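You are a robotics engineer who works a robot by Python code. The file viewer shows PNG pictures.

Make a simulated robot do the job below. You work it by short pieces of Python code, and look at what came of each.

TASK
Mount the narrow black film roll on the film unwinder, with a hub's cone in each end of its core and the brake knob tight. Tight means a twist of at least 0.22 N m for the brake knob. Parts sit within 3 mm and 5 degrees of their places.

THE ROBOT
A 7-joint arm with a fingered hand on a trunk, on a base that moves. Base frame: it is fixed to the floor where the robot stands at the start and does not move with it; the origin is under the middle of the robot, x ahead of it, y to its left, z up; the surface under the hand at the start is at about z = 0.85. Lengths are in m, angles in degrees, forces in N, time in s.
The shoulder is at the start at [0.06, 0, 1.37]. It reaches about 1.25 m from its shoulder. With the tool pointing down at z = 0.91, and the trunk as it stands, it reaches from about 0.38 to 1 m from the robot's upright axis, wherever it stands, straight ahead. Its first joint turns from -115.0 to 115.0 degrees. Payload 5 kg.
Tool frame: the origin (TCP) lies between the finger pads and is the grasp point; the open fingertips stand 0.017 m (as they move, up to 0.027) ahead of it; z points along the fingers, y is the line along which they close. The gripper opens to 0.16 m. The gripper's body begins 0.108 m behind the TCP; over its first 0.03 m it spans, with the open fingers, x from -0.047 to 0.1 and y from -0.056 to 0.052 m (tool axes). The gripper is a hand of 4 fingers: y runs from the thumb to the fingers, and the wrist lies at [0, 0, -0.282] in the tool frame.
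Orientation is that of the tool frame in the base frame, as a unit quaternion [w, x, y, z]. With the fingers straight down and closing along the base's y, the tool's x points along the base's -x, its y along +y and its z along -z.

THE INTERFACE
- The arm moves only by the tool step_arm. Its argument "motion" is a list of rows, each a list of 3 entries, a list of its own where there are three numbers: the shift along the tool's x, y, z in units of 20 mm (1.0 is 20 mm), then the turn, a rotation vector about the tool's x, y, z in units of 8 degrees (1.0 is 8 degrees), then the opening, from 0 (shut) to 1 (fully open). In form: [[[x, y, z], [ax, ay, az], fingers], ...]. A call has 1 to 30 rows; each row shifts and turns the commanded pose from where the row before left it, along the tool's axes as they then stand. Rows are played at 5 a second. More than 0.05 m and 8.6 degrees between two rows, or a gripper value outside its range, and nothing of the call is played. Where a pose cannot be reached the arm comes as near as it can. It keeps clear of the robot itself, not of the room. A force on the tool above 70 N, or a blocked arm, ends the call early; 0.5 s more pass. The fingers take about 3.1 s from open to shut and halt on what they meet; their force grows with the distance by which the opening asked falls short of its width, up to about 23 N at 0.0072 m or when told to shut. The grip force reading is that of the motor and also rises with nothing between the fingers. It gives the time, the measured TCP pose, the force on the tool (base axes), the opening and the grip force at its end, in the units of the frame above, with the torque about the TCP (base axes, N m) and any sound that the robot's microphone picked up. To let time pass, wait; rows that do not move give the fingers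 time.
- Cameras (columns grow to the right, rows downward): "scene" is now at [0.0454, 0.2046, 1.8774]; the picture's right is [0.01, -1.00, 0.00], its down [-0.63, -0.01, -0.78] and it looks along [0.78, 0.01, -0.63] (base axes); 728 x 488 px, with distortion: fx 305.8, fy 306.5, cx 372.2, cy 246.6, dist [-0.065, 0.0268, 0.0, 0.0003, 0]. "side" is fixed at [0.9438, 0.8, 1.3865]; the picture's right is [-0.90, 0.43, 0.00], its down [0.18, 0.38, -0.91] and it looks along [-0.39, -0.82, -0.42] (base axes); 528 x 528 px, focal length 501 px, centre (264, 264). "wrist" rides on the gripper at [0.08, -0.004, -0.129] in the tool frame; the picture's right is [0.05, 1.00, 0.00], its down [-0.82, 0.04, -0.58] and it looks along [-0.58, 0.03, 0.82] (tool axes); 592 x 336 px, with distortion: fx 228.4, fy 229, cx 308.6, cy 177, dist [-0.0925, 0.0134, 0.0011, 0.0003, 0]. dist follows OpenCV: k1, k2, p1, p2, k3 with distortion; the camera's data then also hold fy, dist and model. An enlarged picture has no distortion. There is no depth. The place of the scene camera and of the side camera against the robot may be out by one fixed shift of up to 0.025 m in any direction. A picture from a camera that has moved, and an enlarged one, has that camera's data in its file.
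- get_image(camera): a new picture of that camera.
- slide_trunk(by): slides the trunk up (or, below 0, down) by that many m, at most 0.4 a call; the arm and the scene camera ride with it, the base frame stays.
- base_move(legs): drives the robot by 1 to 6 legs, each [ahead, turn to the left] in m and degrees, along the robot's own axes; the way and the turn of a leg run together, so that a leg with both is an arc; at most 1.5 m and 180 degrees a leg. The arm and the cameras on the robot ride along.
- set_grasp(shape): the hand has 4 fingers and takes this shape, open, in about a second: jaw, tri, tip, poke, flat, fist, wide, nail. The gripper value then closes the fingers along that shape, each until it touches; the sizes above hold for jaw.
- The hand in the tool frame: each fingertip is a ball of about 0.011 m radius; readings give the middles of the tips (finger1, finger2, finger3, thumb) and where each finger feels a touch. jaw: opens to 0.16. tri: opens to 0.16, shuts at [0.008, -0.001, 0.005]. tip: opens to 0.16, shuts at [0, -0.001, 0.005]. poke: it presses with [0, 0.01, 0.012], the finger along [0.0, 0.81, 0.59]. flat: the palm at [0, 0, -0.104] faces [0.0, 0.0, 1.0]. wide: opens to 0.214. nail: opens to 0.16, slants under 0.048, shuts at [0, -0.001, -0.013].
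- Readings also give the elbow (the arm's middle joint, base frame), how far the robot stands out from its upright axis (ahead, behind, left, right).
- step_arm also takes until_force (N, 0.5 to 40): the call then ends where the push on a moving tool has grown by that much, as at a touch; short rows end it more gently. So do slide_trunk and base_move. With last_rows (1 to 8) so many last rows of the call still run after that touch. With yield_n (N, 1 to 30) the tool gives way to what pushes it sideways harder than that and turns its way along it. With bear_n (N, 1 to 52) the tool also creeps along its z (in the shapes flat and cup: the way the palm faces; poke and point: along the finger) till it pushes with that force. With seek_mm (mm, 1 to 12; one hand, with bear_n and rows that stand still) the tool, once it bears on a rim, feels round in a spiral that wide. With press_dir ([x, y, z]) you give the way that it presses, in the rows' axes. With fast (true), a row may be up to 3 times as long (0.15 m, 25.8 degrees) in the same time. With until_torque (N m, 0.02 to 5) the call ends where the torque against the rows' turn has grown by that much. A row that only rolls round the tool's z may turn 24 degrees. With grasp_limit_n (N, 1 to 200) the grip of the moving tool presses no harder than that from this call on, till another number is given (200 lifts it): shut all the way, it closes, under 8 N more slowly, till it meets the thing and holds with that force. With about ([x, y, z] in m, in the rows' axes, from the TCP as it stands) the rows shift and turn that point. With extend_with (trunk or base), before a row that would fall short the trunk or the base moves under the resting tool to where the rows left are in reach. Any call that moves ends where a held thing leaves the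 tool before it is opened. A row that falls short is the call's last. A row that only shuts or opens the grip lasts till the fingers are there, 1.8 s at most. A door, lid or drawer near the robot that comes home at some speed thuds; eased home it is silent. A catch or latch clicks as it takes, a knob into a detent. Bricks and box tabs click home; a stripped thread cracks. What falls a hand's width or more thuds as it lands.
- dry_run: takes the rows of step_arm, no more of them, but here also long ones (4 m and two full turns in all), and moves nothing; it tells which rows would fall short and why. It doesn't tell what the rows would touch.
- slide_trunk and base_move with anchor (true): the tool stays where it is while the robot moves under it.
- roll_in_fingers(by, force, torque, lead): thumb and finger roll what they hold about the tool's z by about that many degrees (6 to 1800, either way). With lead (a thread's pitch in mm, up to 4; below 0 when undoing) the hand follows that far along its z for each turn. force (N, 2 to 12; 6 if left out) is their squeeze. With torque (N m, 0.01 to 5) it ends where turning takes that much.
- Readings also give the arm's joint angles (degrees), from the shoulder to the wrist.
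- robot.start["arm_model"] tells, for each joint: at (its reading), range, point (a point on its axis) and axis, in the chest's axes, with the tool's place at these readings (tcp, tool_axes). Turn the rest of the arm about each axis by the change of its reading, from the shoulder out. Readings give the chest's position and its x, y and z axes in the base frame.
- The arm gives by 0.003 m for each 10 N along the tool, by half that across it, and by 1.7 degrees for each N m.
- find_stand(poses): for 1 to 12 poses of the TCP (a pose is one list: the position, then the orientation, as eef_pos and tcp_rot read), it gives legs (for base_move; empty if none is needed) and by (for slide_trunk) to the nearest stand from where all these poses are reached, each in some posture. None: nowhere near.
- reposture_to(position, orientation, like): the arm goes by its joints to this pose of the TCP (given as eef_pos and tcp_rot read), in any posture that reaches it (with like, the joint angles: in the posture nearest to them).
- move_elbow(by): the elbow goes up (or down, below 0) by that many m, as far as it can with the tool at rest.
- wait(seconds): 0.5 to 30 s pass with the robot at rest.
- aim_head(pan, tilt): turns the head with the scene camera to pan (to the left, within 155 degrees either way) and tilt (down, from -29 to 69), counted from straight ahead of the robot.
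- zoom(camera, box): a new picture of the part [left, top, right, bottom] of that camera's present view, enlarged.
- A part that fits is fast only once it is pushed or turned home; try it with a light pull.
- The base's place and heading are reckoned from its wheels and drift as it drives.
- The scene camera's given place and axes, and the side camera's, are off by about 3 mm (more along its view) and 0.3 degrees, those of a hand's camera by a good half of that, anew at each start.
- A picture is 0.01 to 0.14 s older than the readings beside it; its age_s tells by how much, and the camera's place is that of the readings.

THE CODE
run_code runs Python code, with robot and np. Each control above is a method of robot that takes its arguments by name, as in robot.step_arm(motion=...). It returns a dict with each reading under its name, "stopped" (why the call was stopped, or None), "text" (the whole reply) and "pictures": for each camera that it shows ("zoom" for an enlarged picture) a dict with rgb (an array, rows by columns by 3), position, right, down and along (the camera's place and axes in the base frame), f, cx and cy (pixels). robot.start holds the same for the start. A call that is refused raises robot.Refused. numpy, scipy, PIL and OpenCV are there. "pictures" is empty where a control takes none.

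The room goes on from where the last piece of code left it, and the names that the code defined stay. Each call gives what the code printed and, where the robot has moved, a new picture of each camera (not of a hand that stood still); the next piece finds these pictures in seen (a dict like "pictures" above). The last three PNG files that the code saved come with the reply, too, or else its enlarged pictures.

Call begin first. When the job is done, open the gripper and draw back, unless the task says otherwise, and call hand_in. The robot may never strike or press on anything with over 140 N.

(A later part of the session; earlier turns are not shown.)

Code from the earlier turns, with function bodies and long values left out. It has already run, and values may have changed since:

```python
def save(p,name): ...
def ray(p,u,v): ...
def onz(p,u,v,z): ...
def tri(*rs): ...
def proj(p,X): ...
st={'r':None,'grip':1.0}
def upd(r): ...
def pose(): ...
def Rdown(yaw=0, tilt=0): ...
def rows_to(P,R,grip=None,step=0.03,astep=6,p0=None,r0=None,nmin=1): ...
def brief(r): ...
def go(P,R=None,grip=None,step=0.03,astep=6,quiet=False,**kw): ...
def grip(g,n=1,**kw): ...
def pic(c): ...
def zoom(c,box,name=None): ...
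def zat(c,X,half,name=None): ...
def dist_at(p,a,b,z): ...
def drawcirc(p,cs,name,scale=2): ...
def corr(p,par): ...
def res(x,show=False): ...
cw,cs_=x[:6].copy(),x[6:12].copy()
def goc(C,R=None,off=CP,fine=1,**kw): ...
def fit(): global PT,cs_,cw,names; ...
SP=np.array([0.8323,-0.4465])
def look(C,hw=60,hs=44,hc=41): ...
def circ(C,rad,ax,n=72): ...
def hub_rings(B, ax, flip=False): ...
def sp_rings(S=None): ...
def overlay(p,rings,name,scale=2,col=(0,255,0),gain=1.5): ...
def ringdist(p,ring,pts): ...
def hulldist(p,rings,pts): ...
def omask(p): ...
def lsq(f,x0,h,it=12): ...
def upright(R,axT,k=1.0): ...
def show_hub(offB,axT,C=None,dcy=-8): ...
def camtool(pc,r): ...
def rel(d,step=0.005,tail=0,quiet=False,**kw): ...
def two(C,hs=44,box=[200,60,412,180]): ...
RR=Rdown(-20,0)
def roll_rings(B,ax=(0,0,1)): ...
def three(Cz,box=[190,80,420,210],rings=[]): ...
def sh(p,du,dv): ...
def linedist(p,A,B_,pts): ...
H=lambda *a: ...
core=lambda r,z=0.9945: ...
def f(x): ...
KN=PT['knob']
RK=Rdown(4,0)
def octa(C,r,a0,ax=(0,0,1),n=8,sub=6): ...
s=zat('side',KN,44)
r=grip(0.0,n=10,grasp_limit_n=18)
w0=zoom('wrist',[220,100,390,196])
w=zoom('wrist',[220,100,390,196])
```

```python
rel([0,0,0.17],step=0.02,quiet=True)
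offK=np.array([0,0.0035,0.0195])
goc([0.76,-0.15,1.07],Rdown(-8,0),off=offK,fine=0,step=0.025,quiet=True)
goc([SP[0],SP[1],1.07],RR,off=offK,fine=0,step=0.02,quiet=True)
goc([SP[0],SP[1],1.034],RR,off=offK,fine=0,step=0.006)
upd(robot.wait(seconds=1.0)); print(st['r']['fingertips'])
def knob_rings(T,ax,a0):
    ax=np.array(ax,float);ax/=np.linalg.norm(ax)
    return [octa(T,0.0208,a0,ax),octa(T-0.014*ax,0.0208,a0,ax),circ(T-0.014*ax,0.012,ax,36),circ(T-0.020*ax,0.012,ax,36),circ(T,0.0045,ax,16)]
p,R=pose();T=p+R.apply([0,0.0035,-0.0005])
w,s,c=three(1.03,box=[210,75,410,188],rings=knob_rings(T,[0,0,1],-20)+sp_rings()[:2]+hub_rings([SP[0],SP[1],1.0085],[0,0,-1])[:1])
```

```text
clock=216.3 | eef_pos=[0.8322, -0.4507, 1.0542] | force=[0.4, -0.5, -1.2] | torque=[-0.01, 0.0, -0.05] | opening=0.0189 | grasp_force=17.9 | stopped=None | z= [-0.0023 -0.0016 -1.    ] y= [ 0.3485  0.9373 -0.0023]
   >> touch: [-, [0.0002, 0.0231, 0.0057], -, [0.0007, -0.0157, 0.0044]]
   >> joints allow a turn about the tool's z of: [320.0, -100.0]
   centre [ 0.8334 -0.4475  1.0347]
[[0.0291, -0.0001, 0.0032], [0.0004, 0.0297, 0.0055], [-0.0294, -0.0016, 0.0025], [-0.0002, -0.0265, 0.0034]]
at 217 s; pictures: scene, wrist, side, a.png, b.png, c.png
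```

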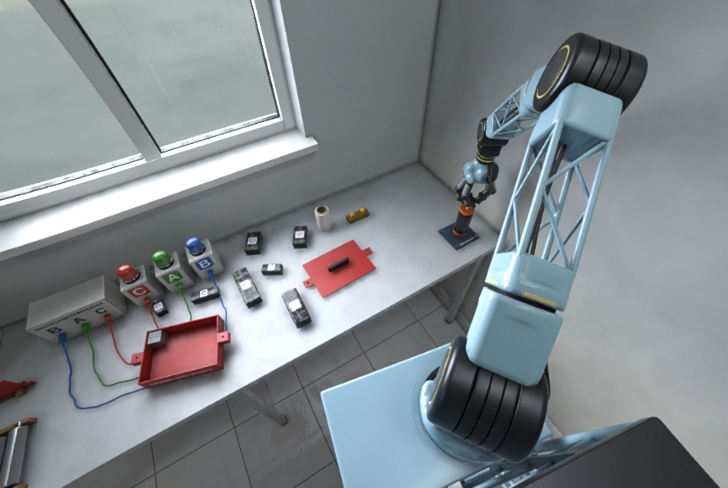

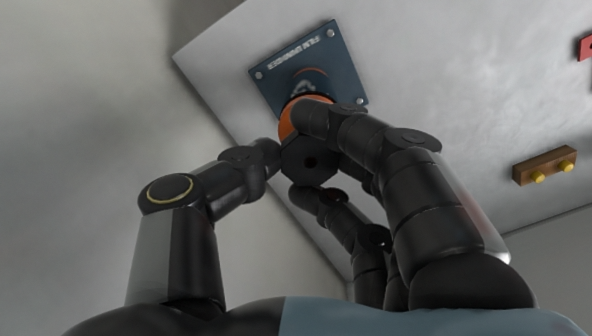

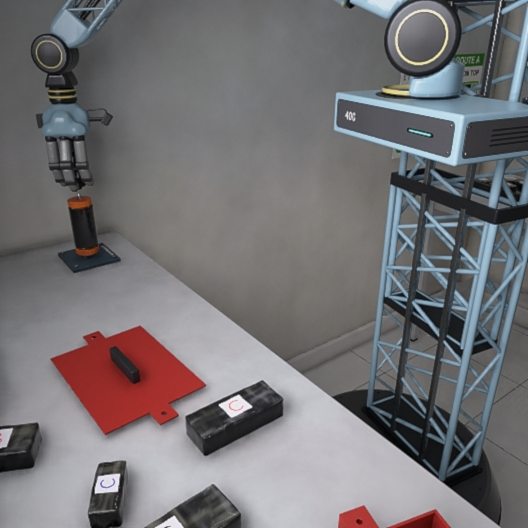

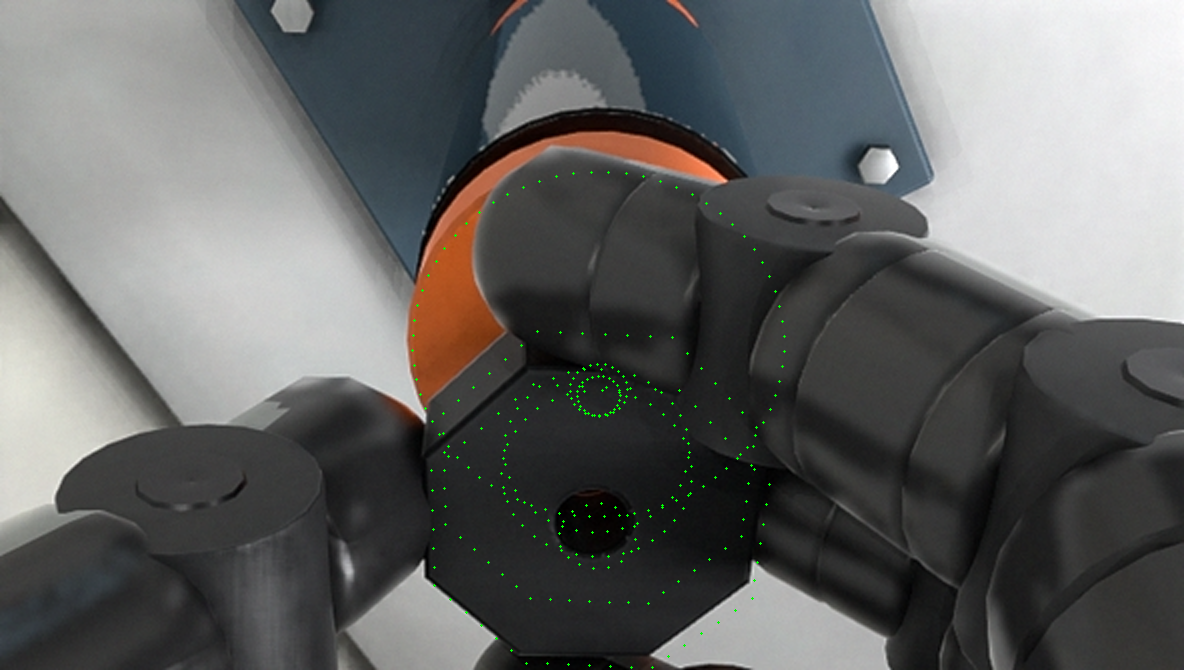

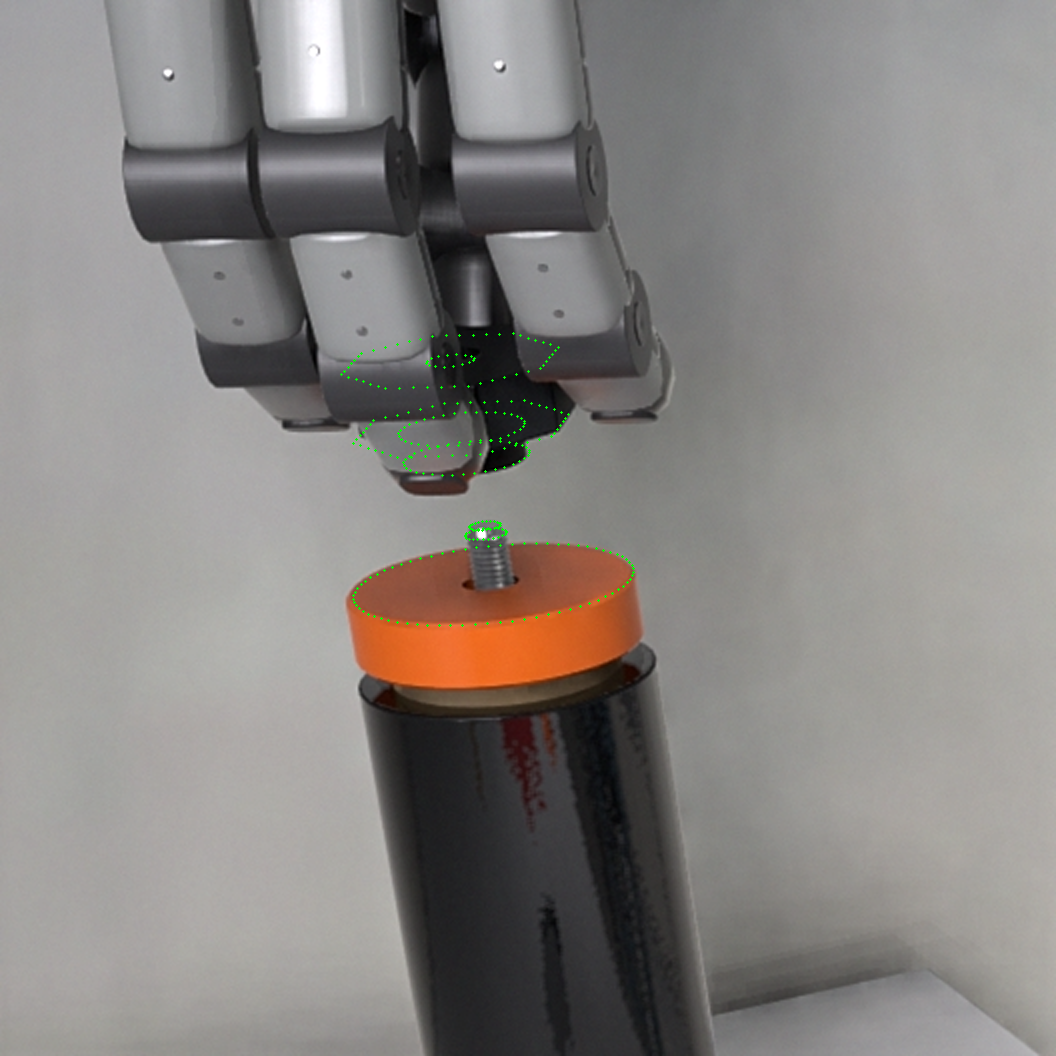

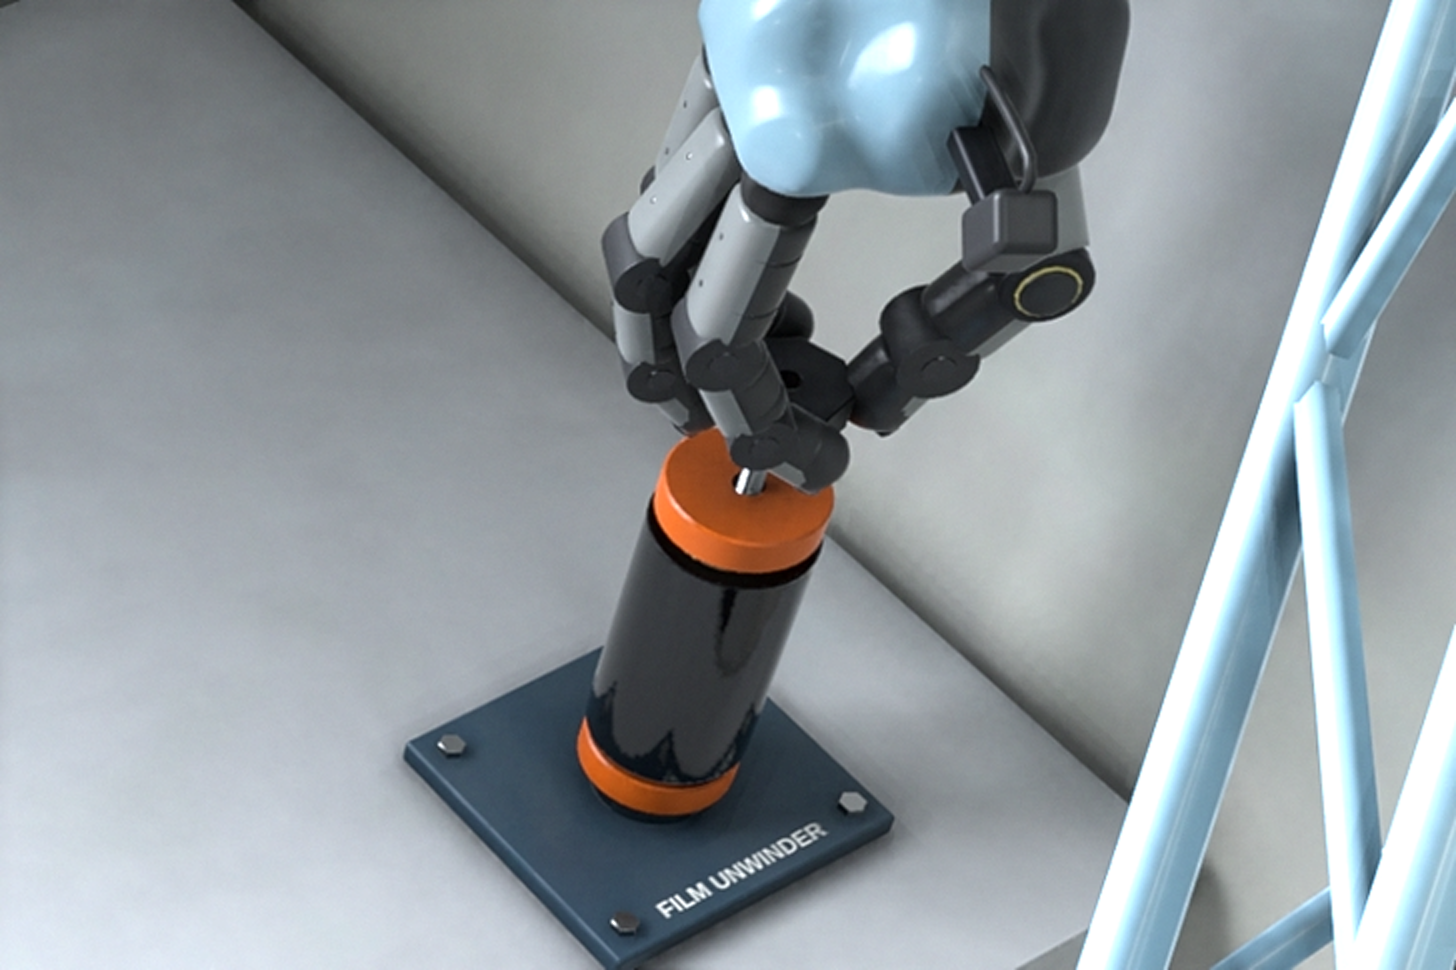

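```python
W=corr(w,cw);Sd=corr(s,cs_)
hb=hub_rings([SP[0],SP[1],1.0087],[0,0,-1])
def near(p,P,pts):
    uv=proj(p,P);o=[]
    for q in pts:
        i=np.argmin(np.linalg.norm(uv-q,axis=1));o+=list(uv[i]-q)
    return o
def f(x):
    ax=[x[3],x[4],1];rg=knob_rings(x[:3],ax,x[9]); top=x[:3]
    Wq=sh(W,x[5],x[6]);Cq=sh(c,x[7],x[8])
    o=list(proj(Wq,top)[0]-H(593,522))+near(Wq,rg[0][::6],H((426,458),(426,577),(521,654),(651,655),(749,581),(527,366)))+near(Wq,rg[1][::6],H((526,333),(427,405)))
    o+=[2*v for v in hulldist(Wq,hb[:4],H((408,340),(600,131),(470,185),(720,182)))]
    o+=[2*v for v in ringdist(Sd,rg[4],H((479,354)))+near(Sd,rg[1][::6],H((558,433)))+hulldist(Sd,rg[2:4],H((529,455),(490,472)))]
    o+=list(proj(Cq,top)[0]-H(790,379))+near(Cq,rg[0][::6],H((807,340),(845,362)))
    o+=[2*v for v in list(proj(Cq,[*SP,1.0087])[0]-H(748,484))+hulldist(Cq,hb[:4],H((834,500),(654,500),(750,573)))]
    return np.array(o)
x,e=lsq(f,np.r_[T,0,0,0,-3,23,-26,-20],[2e-4]*3+[4e-3]*2+[0.5]*4+[0.5]);print(x,e);print(f(x))
ax=np.array([x[3],x[4],1]);ax/=np.linalg.norm(ax)
print('bottom',x[:3]-0.02*ax,'top',x[:3],SP,'tilt deg',np.degrees(x[3:5]))
rg=knob_rings(x[:3],ax,x[9])+sp_rings()[:2]+hb[:3]
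overlay(sh(W,x[5],x[6]),rg,'a.png');overlay(Sd,rg,'b.png',gain=2);overlay(sh(c,x[7],x[8]),rg,'c.png',gain=2)
```

```text
[  0.8318  -0.4476   1.0553  -0.0028   0.0589   1.0547  -2.4325  22.8127
 -26.1864 -20.0422] 1.9200155660768556
[-0.3577  0.2745 -0.6197  0.5926  0.9232  0.4992 -0.0637  0.3192 -1.4193
  0.2144 -0.7461  0.1301  0.2002  1.1241 -0.1797 -7.2871  1.8005 -0.2826
 -0.3047 -0.7387  1.2304  6.1875  1.1336  0.4303  3.2598  1.4775 -1.9746
 -1.6073  1.4906 -3.3025 -0.7941 -1.2517 -0.1043  0.7809  0.0465  0.1678
 -0.5931 -0.139 ]
bottom [ 0.8319 -0.4487  1.0353] top [ 0.8318 -0.4476  1.0553] [ 0.8323 -0.4465] tilt deg [-0.1605  3.3761]
at 217 s; pictures: a.png, b.png, c.png
```

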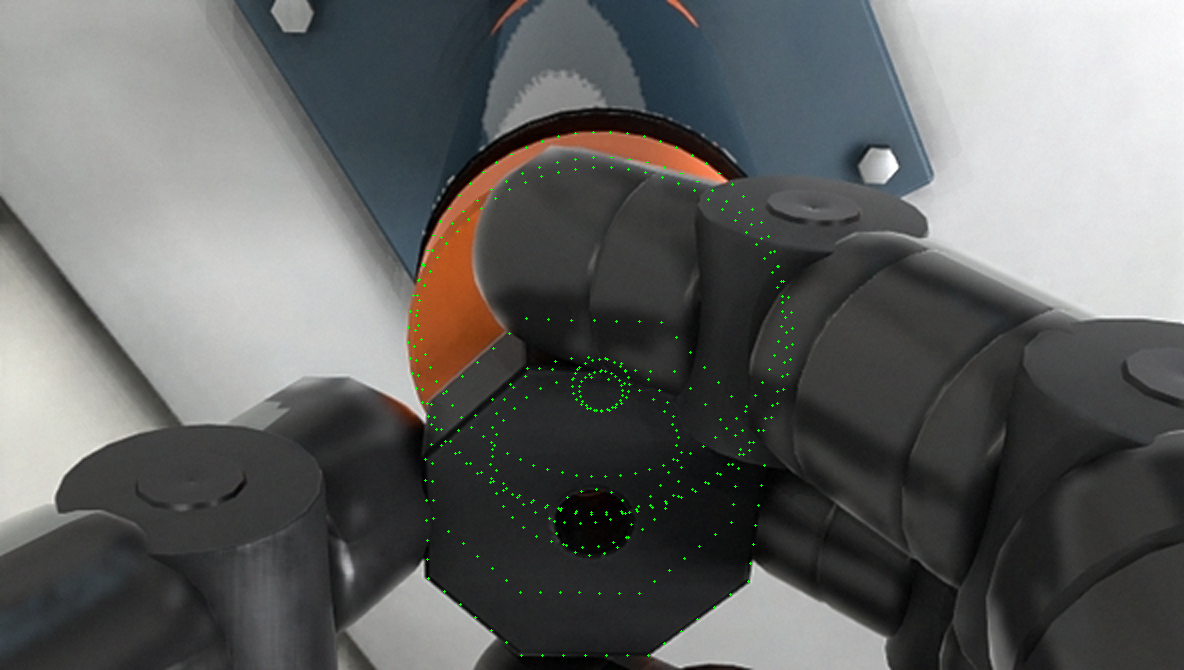

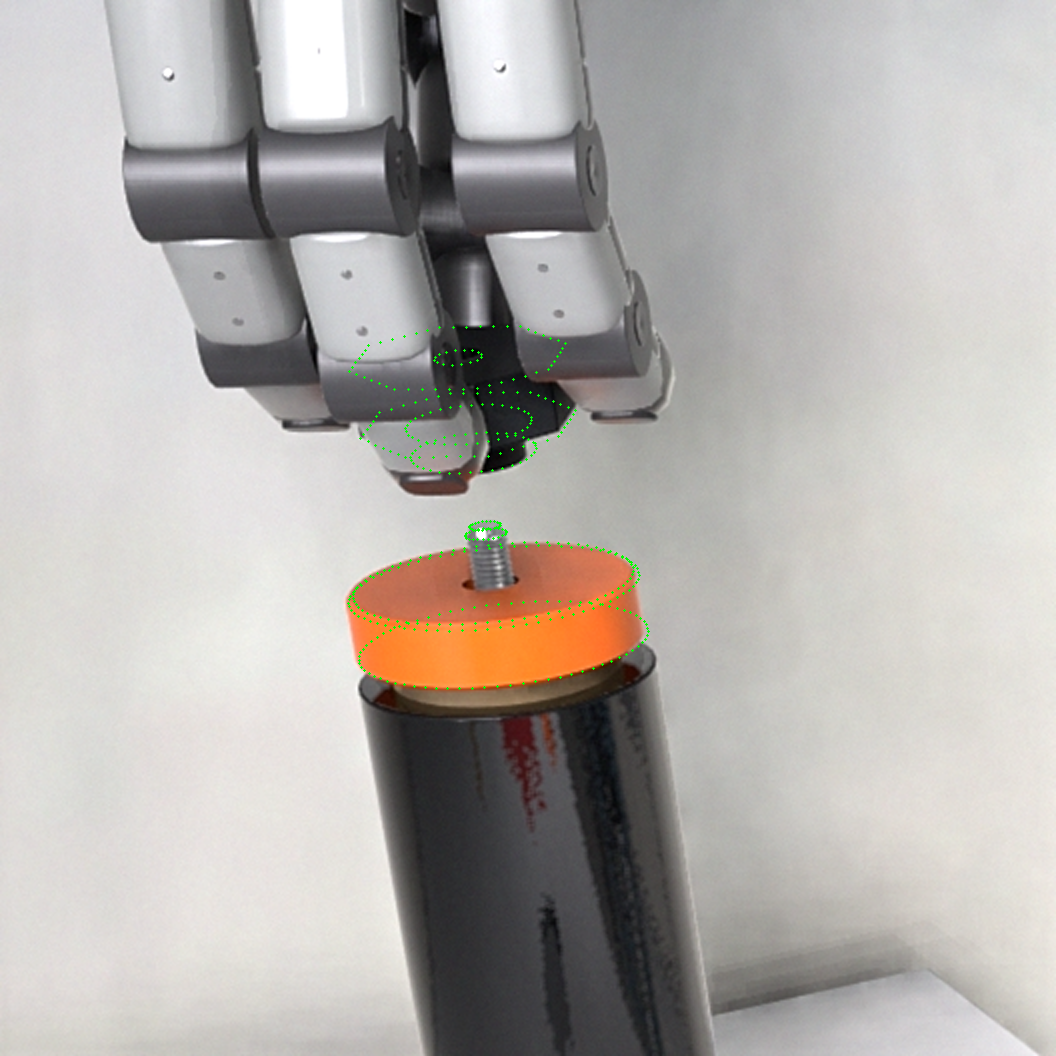

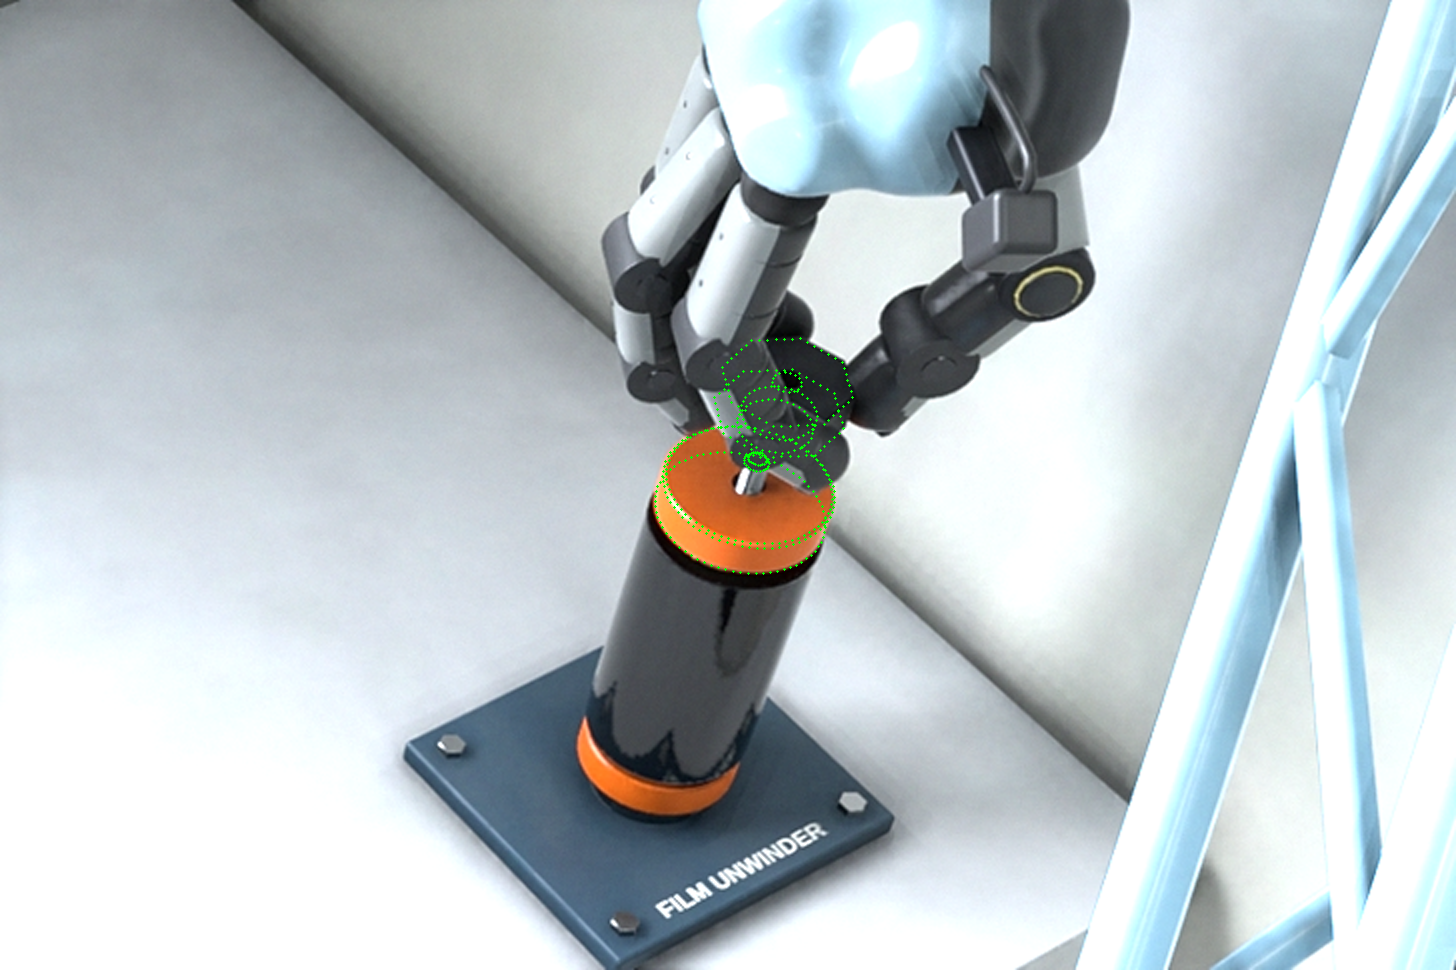

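```python
p,R=pose()
axK=R.inv().apply(-ax)   # knob's axis, pointing down, in tool axes
offK=np.array([0,0.0035,-0.0005])+0.02*axK
v=np.cross(ax,[0,0,1])*0.92
rows=[[(R.inv().apply([0.0001,0.0021,-0.006])/0.02/3).tolist(),(np.degrees(R.inv().apply(v))/8/3).tolist(),0.0]]*3+[[[0,0,0],[0,0,0],0.0]]*2
r=upd(robot.step_arm(motion=rows,about=offK.tolist()));brief(r)
print(pose()[1].apply(axK))
r=rel([0,0,-0.016],step=0.001,until_force=3)
p,R=pose();T=p+R.apply(offK-0.02*axK);print(T)
w,s,c=three(1.03,box=[210,75,410,188],rings=knob_rings([SP[0],SP[1],T[2]],[0,0,1],-20)+sp_rings()[:2]+hb[:3])
```

```text
clock=218.4 | eef_pos=[0.8319, -0.4488, 1.0479] | force=[-0.8, -0.9, -0.7] | torque=[0.0, -0.02, 0.01] | opening=0.0189 | grasp_force=18.3 | stopped=None | z= [-0.0043  0.0556 -0.9984] y= [0.3467 0.9366 0.0507]
   >> mean force: [0.11, 0.04, -0.41]
   >> touch: [-, [0.0003, 0.0229, 0.0062], -, [0.0, -0.0156, 0.0042]]
   >> joints allow a turn about the tool's z of: [320.0, -100.0]
[ 0.001  -0.0016 -1.    ]
clock=221.9 | eef_pos=[0.832, -0.4486, 1.0352] | force=[0.2, 2.1, -1.0] | torque=[-0.04, -0.03, 0.04] | opening=0.0189 | grasp_force=18.1 | stopped=stopped in row 15: the force on the tool changed by as much as was asked; the commanded pose now lies on the row's line, as far along as the tool got | z= [-0.0027  0.0533 -0.9986] y= [0.3467 0.9367 0.0491]
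   >> touch: [-, [0.0003, 0.0226, 0.0058], -, [0.0002, -0.0154, 0.0034]]
   >> joints allow a turn about the tool's z of: [320.0, -100.0]
   >> stopped in row 15: the force on the tool changed by as much as was asked; the commanded pose now lies on the row's line, as far along as the tool got
[ 0.8332 -0.4453  1.0359]
at 222 s; pictures: scene, wrist, side, a.png, b.png, c.png
```

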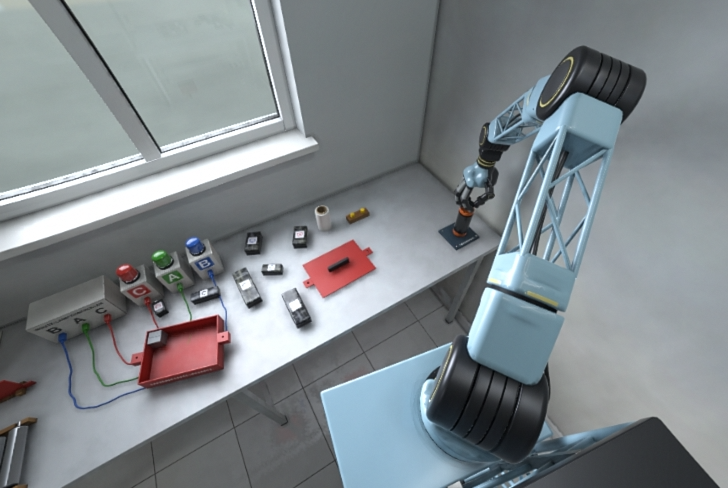

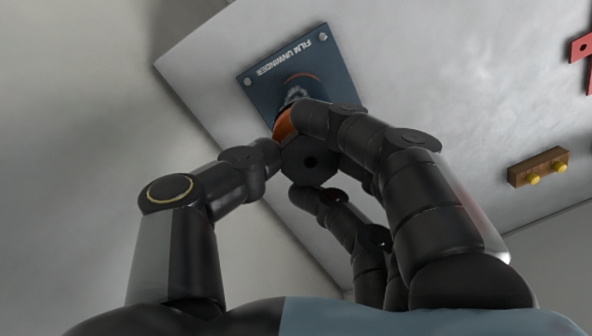

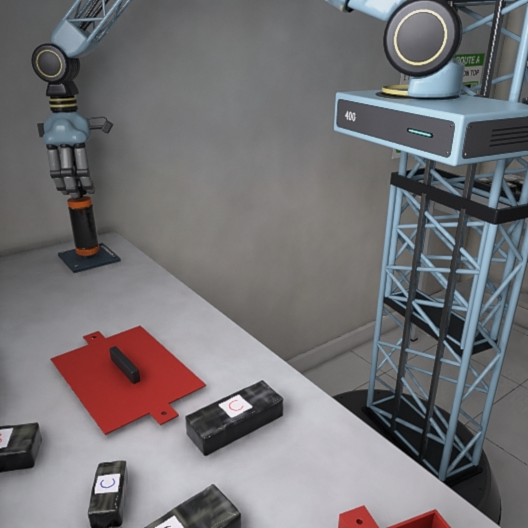

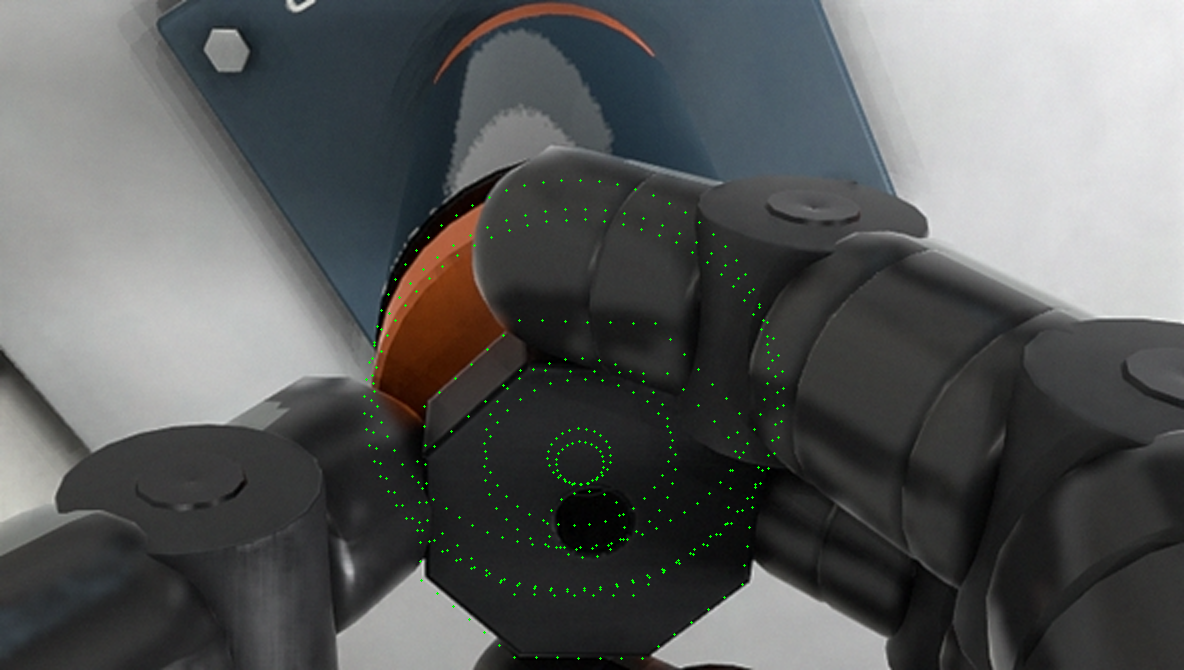

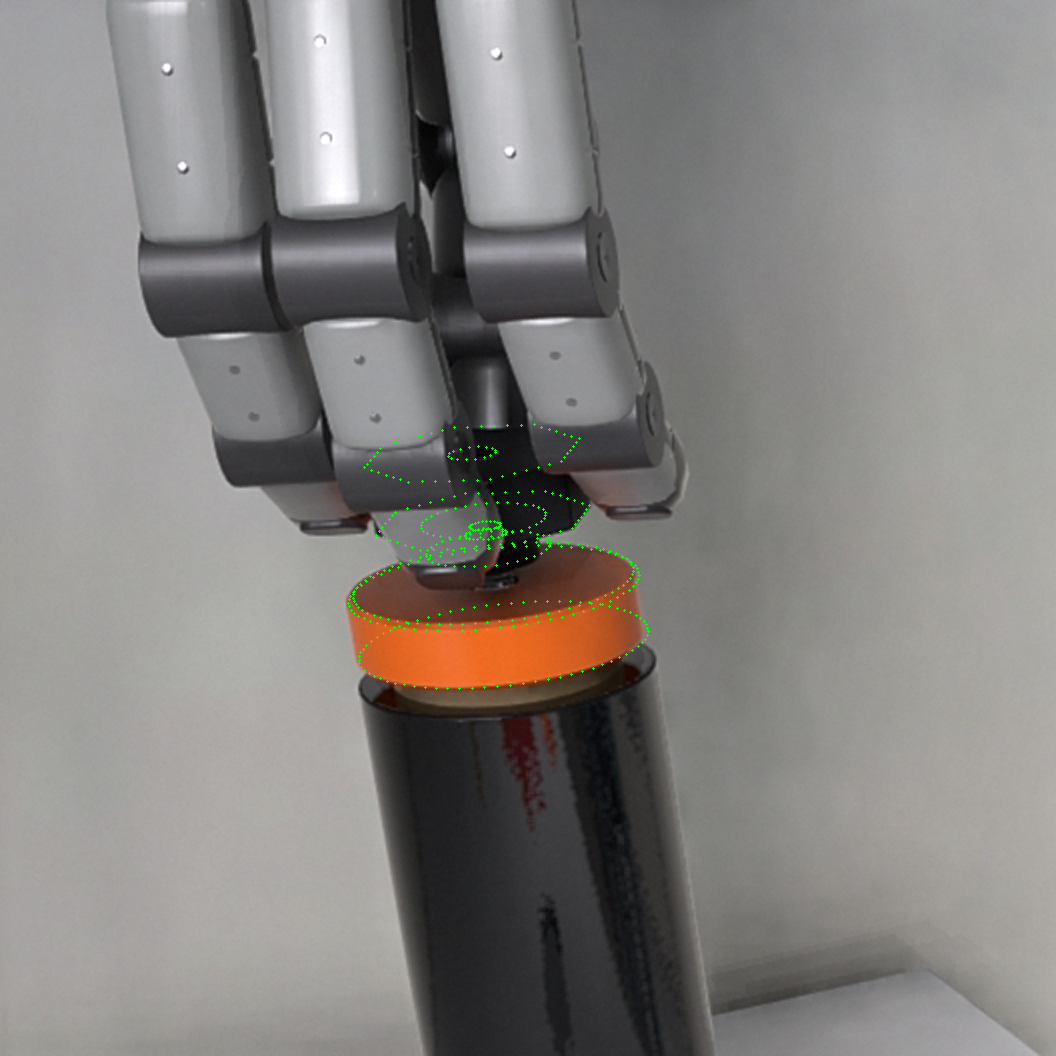

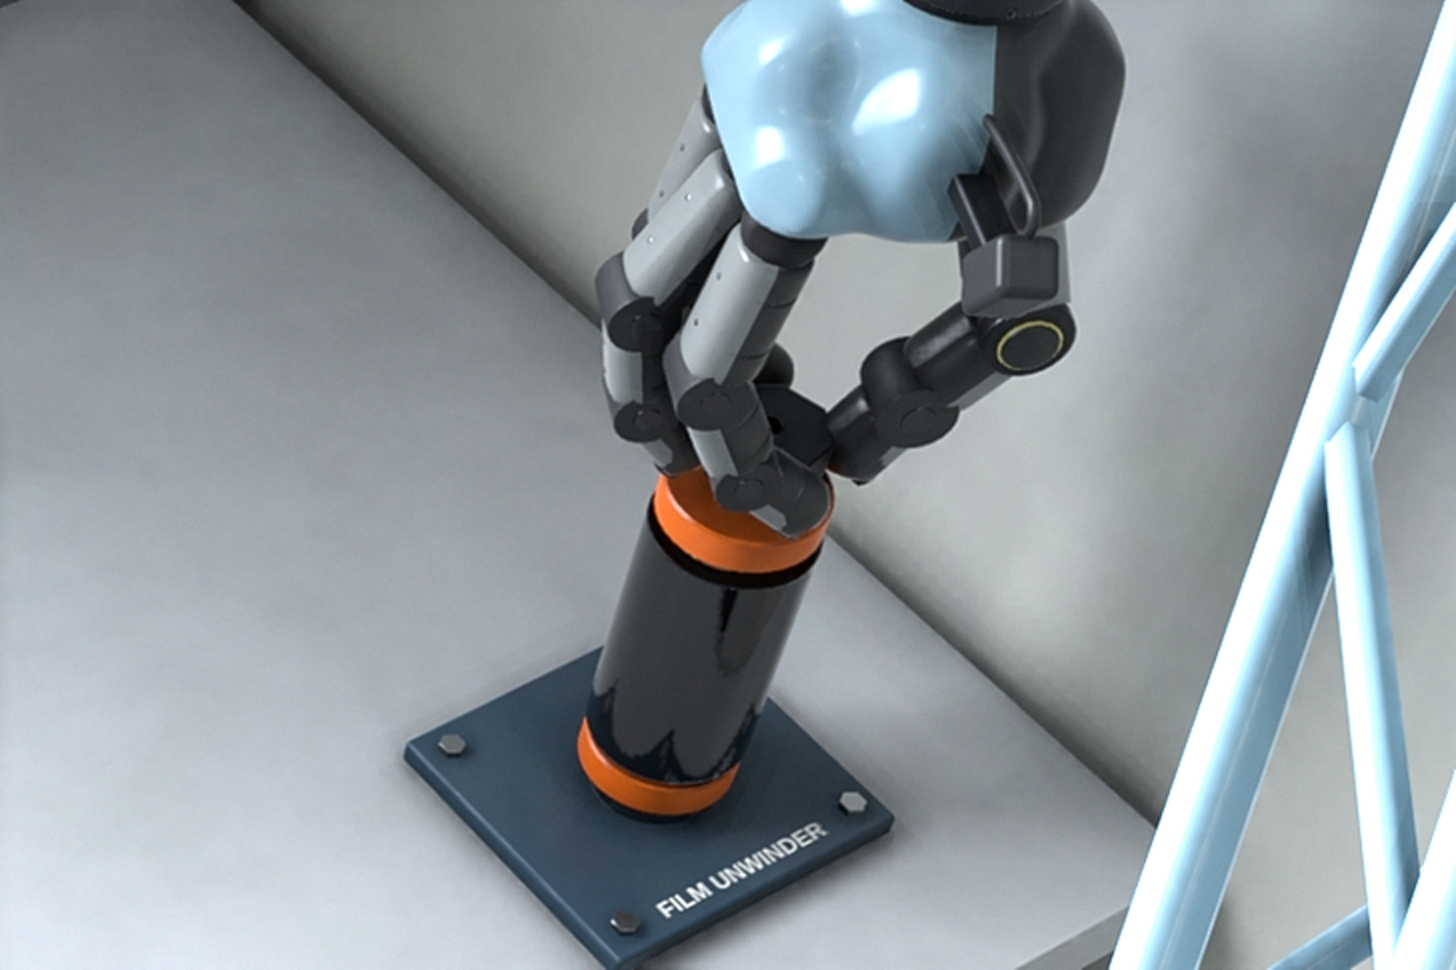

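```python
rel([0,0.0004,0],tail=1,quiet=True)
Z=[[0,0,0],[0,0,0],0.0]
r=upd(robot.step_arm(motion=[Z]*6,bear_n=3,press_dir=axK.tolist()));brief(r)
def turn(deg,axis,about,per=7.5,**kw):
    n=int(np.ceil(abs(deg)/per))
    row=[[0,0,0],(np.array(axis)*deg/n/8).tolist(),st['grip']]
    for i in range(0,n,30):
        r=upd(robot.step_arm(motion=[row]*min(30,n-i),about=list(map(float,about)),**kw))
        if r['stopped']: break
    brief(r); p,R=pose(); print('   about',p+R.apply(about),'j7',r['joint angles'][6])
    return r
r=turn(90,axK,offK,bear_n=3,press_dir=axK.tolist(),until_torque=0.15)
w,s,c=three(1.03,box=[210,75,410,188])
```

```text
clock=223.8 | eef_pos=[0.8318, -0.4485, 1.0348] | force=[2.6, 0.7, 2.7] | torque=[-0.03, -0.02, -0.01] | opening=0.0189 | grasp_force=18.8 | stopped=None | z= [-0.0007  0.0529 -0.9986] y= [0.3467 0.9367 0.0494]
   >> mean force: [2.3, 0.13, 3.02]
   >> touch: [-, [0.0006, 0.0227, 0.0061], -, [0.0006, -0.0164, 0.0041]]
   >> joints allow a turn about the tool's z of: [320.0, -100.0]
clock=226.6 | eef_pos=[0.8288, -0.445, 1.0342] | force=[-0.4, -1.7, 1.1] | torque=[-0.01, 0.02, 0.06] | opening=0.0189 | grasp_force=18.1 | stopped=None | z= [ 0.0571 -0.0016 -0.9984] y= [ 0.9369 -0.3453  0.0542]
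   >> touch: [-, [0.0005, 0.0229, 0.0061], -, [-0.0003, -0.0152, 0.0038]]
   >> joints allow a turn about the tool's z of: [230.0, -190.0]
   about [ 0.832  -0.4463  1.0149] j7 -23.0
at 227 s; pictures: scene, wrist, side, a.png, b.png, c.png
```

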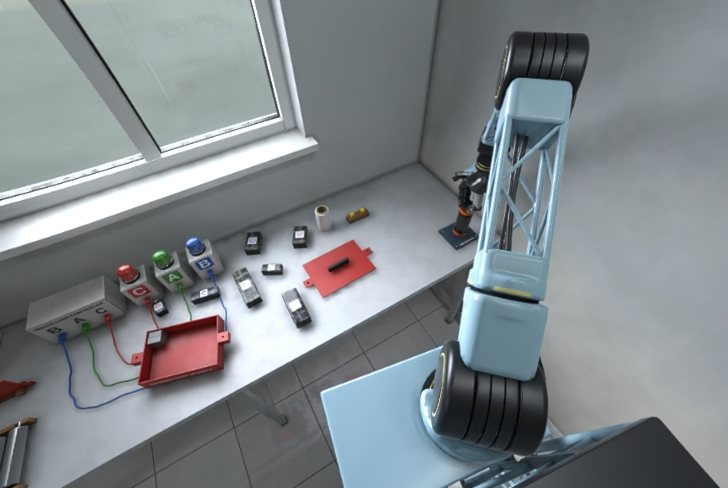

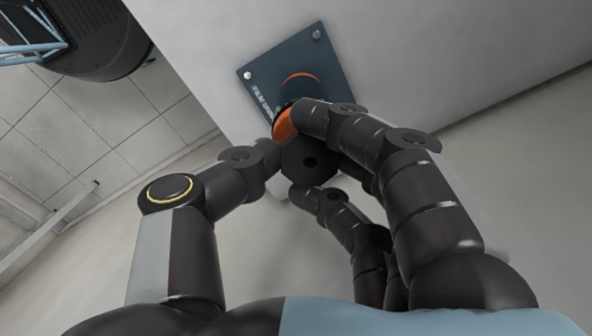

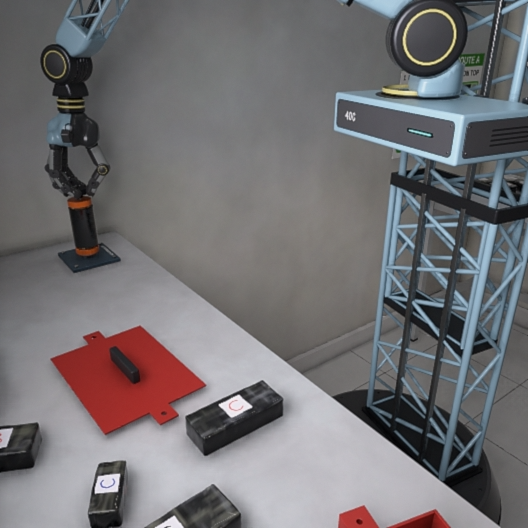

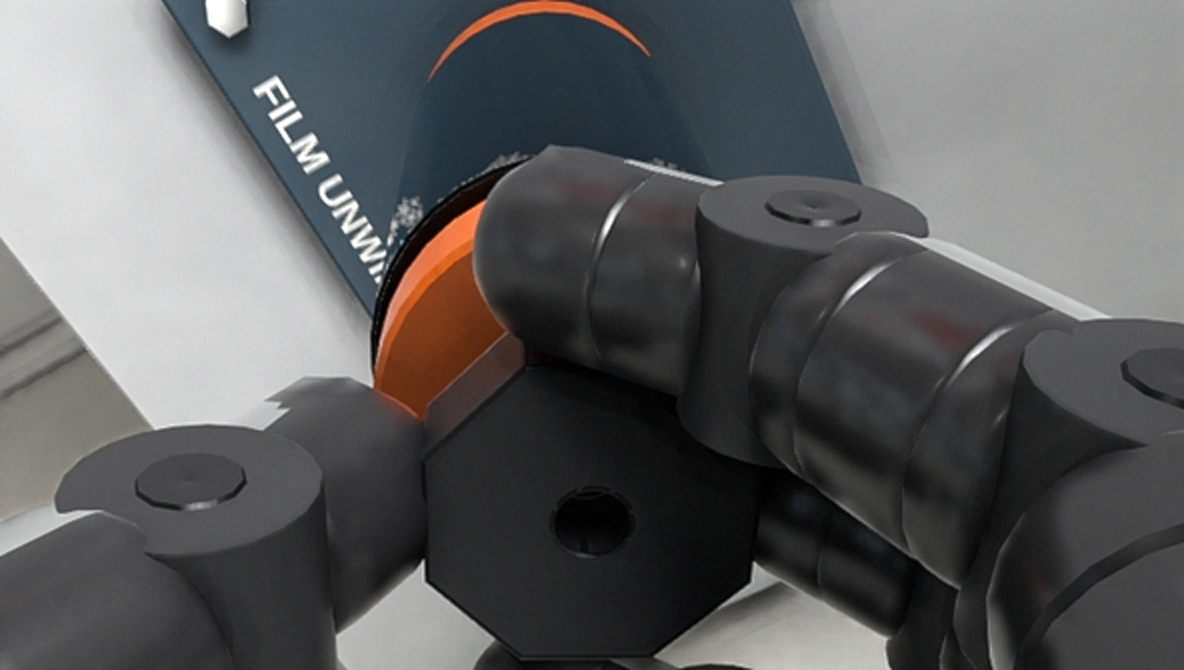

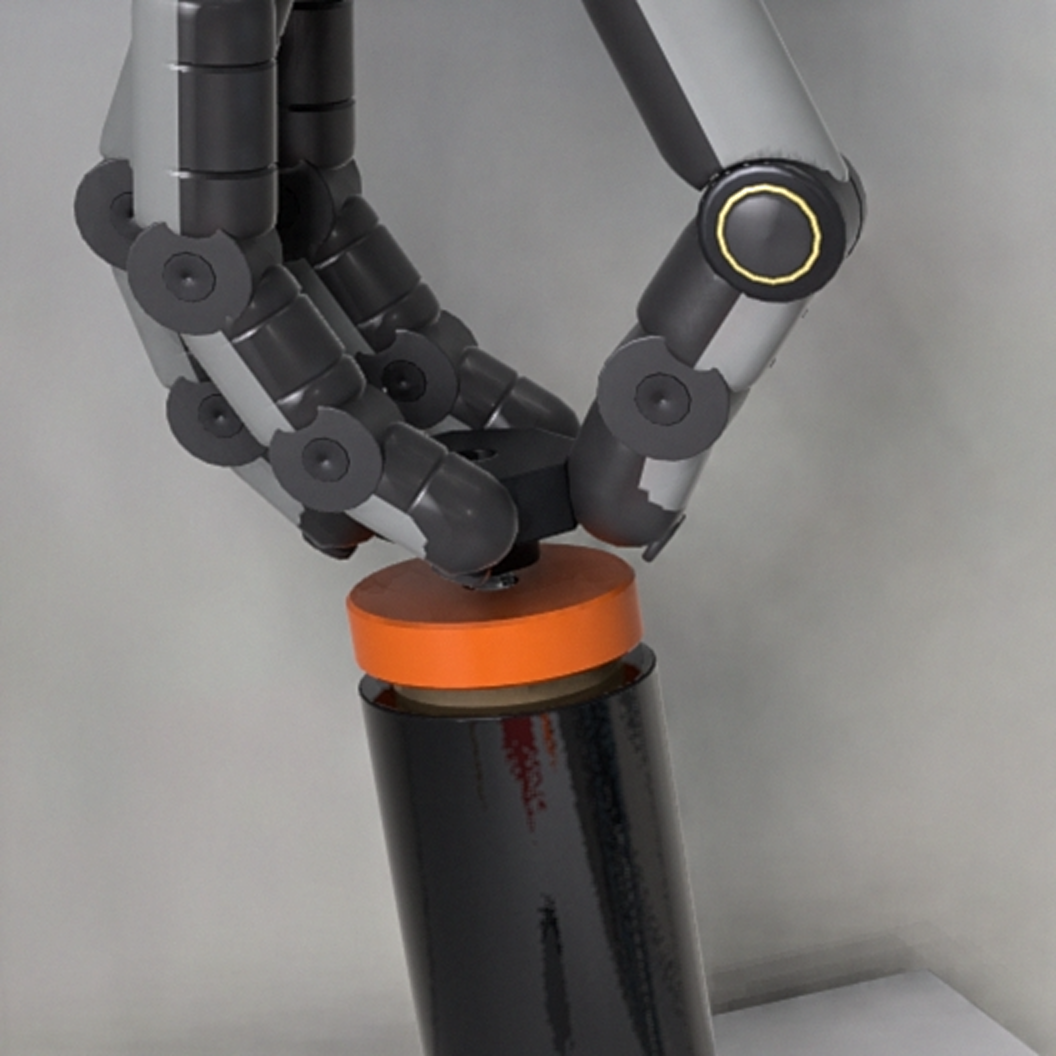

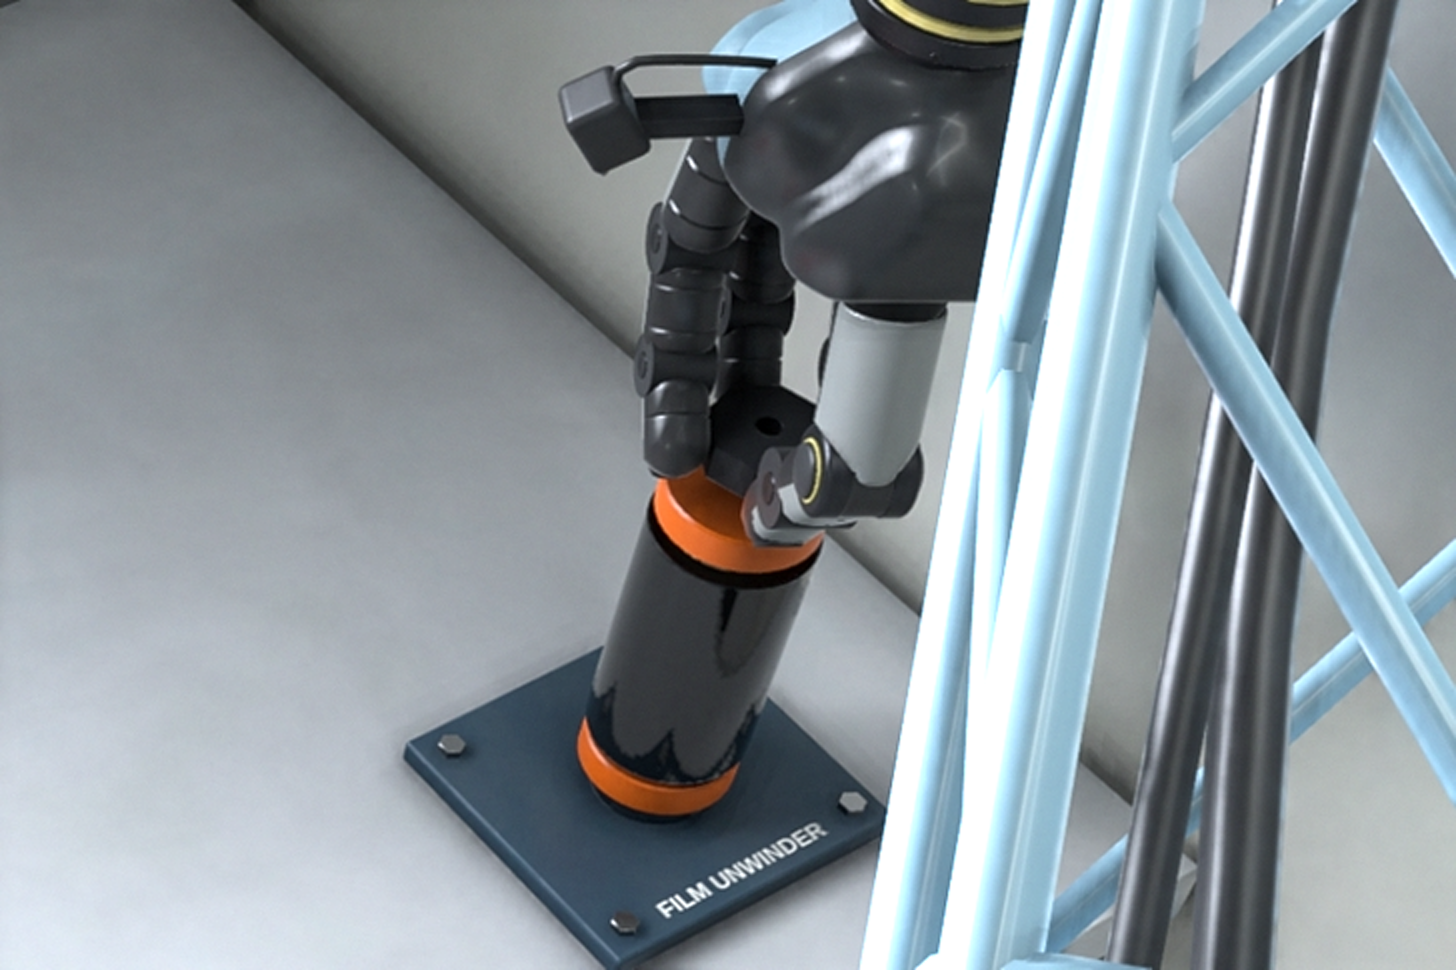

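```python
r=turn(90,axK,offK,bear_n=3,press_dir=axK.tolist(),until_torque=0.15)
if not r['stopped']: r=turn(90,axK,offK,bear_n=3,press_dir=axK.tolist(),until_torque=0.15)
brief(upd(robot.wait(seconds=0.6)))
r=rel([0,0,0.004],step=0.0005,until_force=6,tail=0)
brief(upd(robot.wait(seconds=0.6)))
w,s,c=three(1.03,box=[210,75,410,188])
```

```text
clock=229.5 | eef_pos=[0.8332, -0.4426, 1.0341] | force=[0.7, -0.6, 3.0] | torque=[-0.02, 0.01, 0.0] | opening=0.019 | grasp_force=18.3 | stopped=None | z= [ 0.0114 -0.0609 -0.9981] y= [-0.3488 -0.9357  0.0531]
   >> touch: [-, [-0.0007, 0.0219, 0.006], -, [-0.0004, -0.0161, 0.0038]]
   >> joints allow a turn about the tool's z of: [140.0, -290.0]
   about [ 0.8321 -0.4459  1.0148] j7 53.7
clock=232.4 | eef_pos=[0.8359, -0.445, 1.0325] | force=[0.1, 0.3, 2.9] | torque=[-0.01, 0.0, 0.0] | opening=0.0192 | grasp_force=18.1 | stopped=None | z= [-0.0547 -0.0088 -0.9985] y= [-0.9356  0.3497  0.0482]
   >> touch: [-, [0.0, 0.0218, 0.0059], -, [-0.0003, -0.0174, 0.0048]]
   >> joints allow a turn about the tool's z of: [40.0, -360.0]
   about [ 0.8327 -0.4438  1.0132] j7 134.8
clock=233.0 | eef_pos=[0.8359, -0.445, 1.0325] | force=[1.1, 0.1, 2.8] | torque=[0.01, 0.02, 0.02] | opening=0.0192 | grasp_force=17.6 | stopped=None | z= [-0.0519 -0.0093 -0.9986] y= [-0.9363  0.3482  0.0454]
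   >> mean force: [0.17, 0.03, 3.07]
   >> touch: [-, [-0.0005, 0.0221, 0.0056], -, [0.0002, -0.0159, 0.0036]]
clock=235.3 | eef_pos=[0.836, -0.445, 1.033] | force=[-0.7, 1.1, -1.9] | torque=[-0.01, -0.04, 0.01] | opening=0.0187 | grasp_force=18.1 | stopped=stopped in row 8: the force on the tool changed by as much as was asked; the commanded pose now lies on the row's line, as far along as the tool got | z= [-0.0531 -0.0077 -0.9986] y= [-0.9366  0.3471  0.0471]
   >> touch: [-, [0.0006, 0.0228, 0.0048], -, [-0.0001, -0.0161, 0.0032]]
   >> joints allow a turn about the tool's z of: [40.0, -360.0]
   >> stopped in row 8: the force on the tool changed by as much as was asked; the commanded pose now lies on the row's line, as far along as the tool got
clock=235.9 | eef_pos=[0.836, -0.445, 1.033] | force=[-0.9, 0.5, -0.6] | torque=[0.0, 0.0, 0.02] | opening=0.0187 | grasp_force=17.9 | stopped=None | z= [-0.0536 -0.0106 -0.9985] y= [-0.9372  0.3456  0.0466]
   >> mean force: [-0.53, 0.77, -1.01]
   >> touch: [-, [-0.0003, 0.022, 0.0055], -, [-0.0001, -0.0156, 0.0039]]
at 236 s; pictures: scene, wrist, side, a.png, b.png, c.png
```

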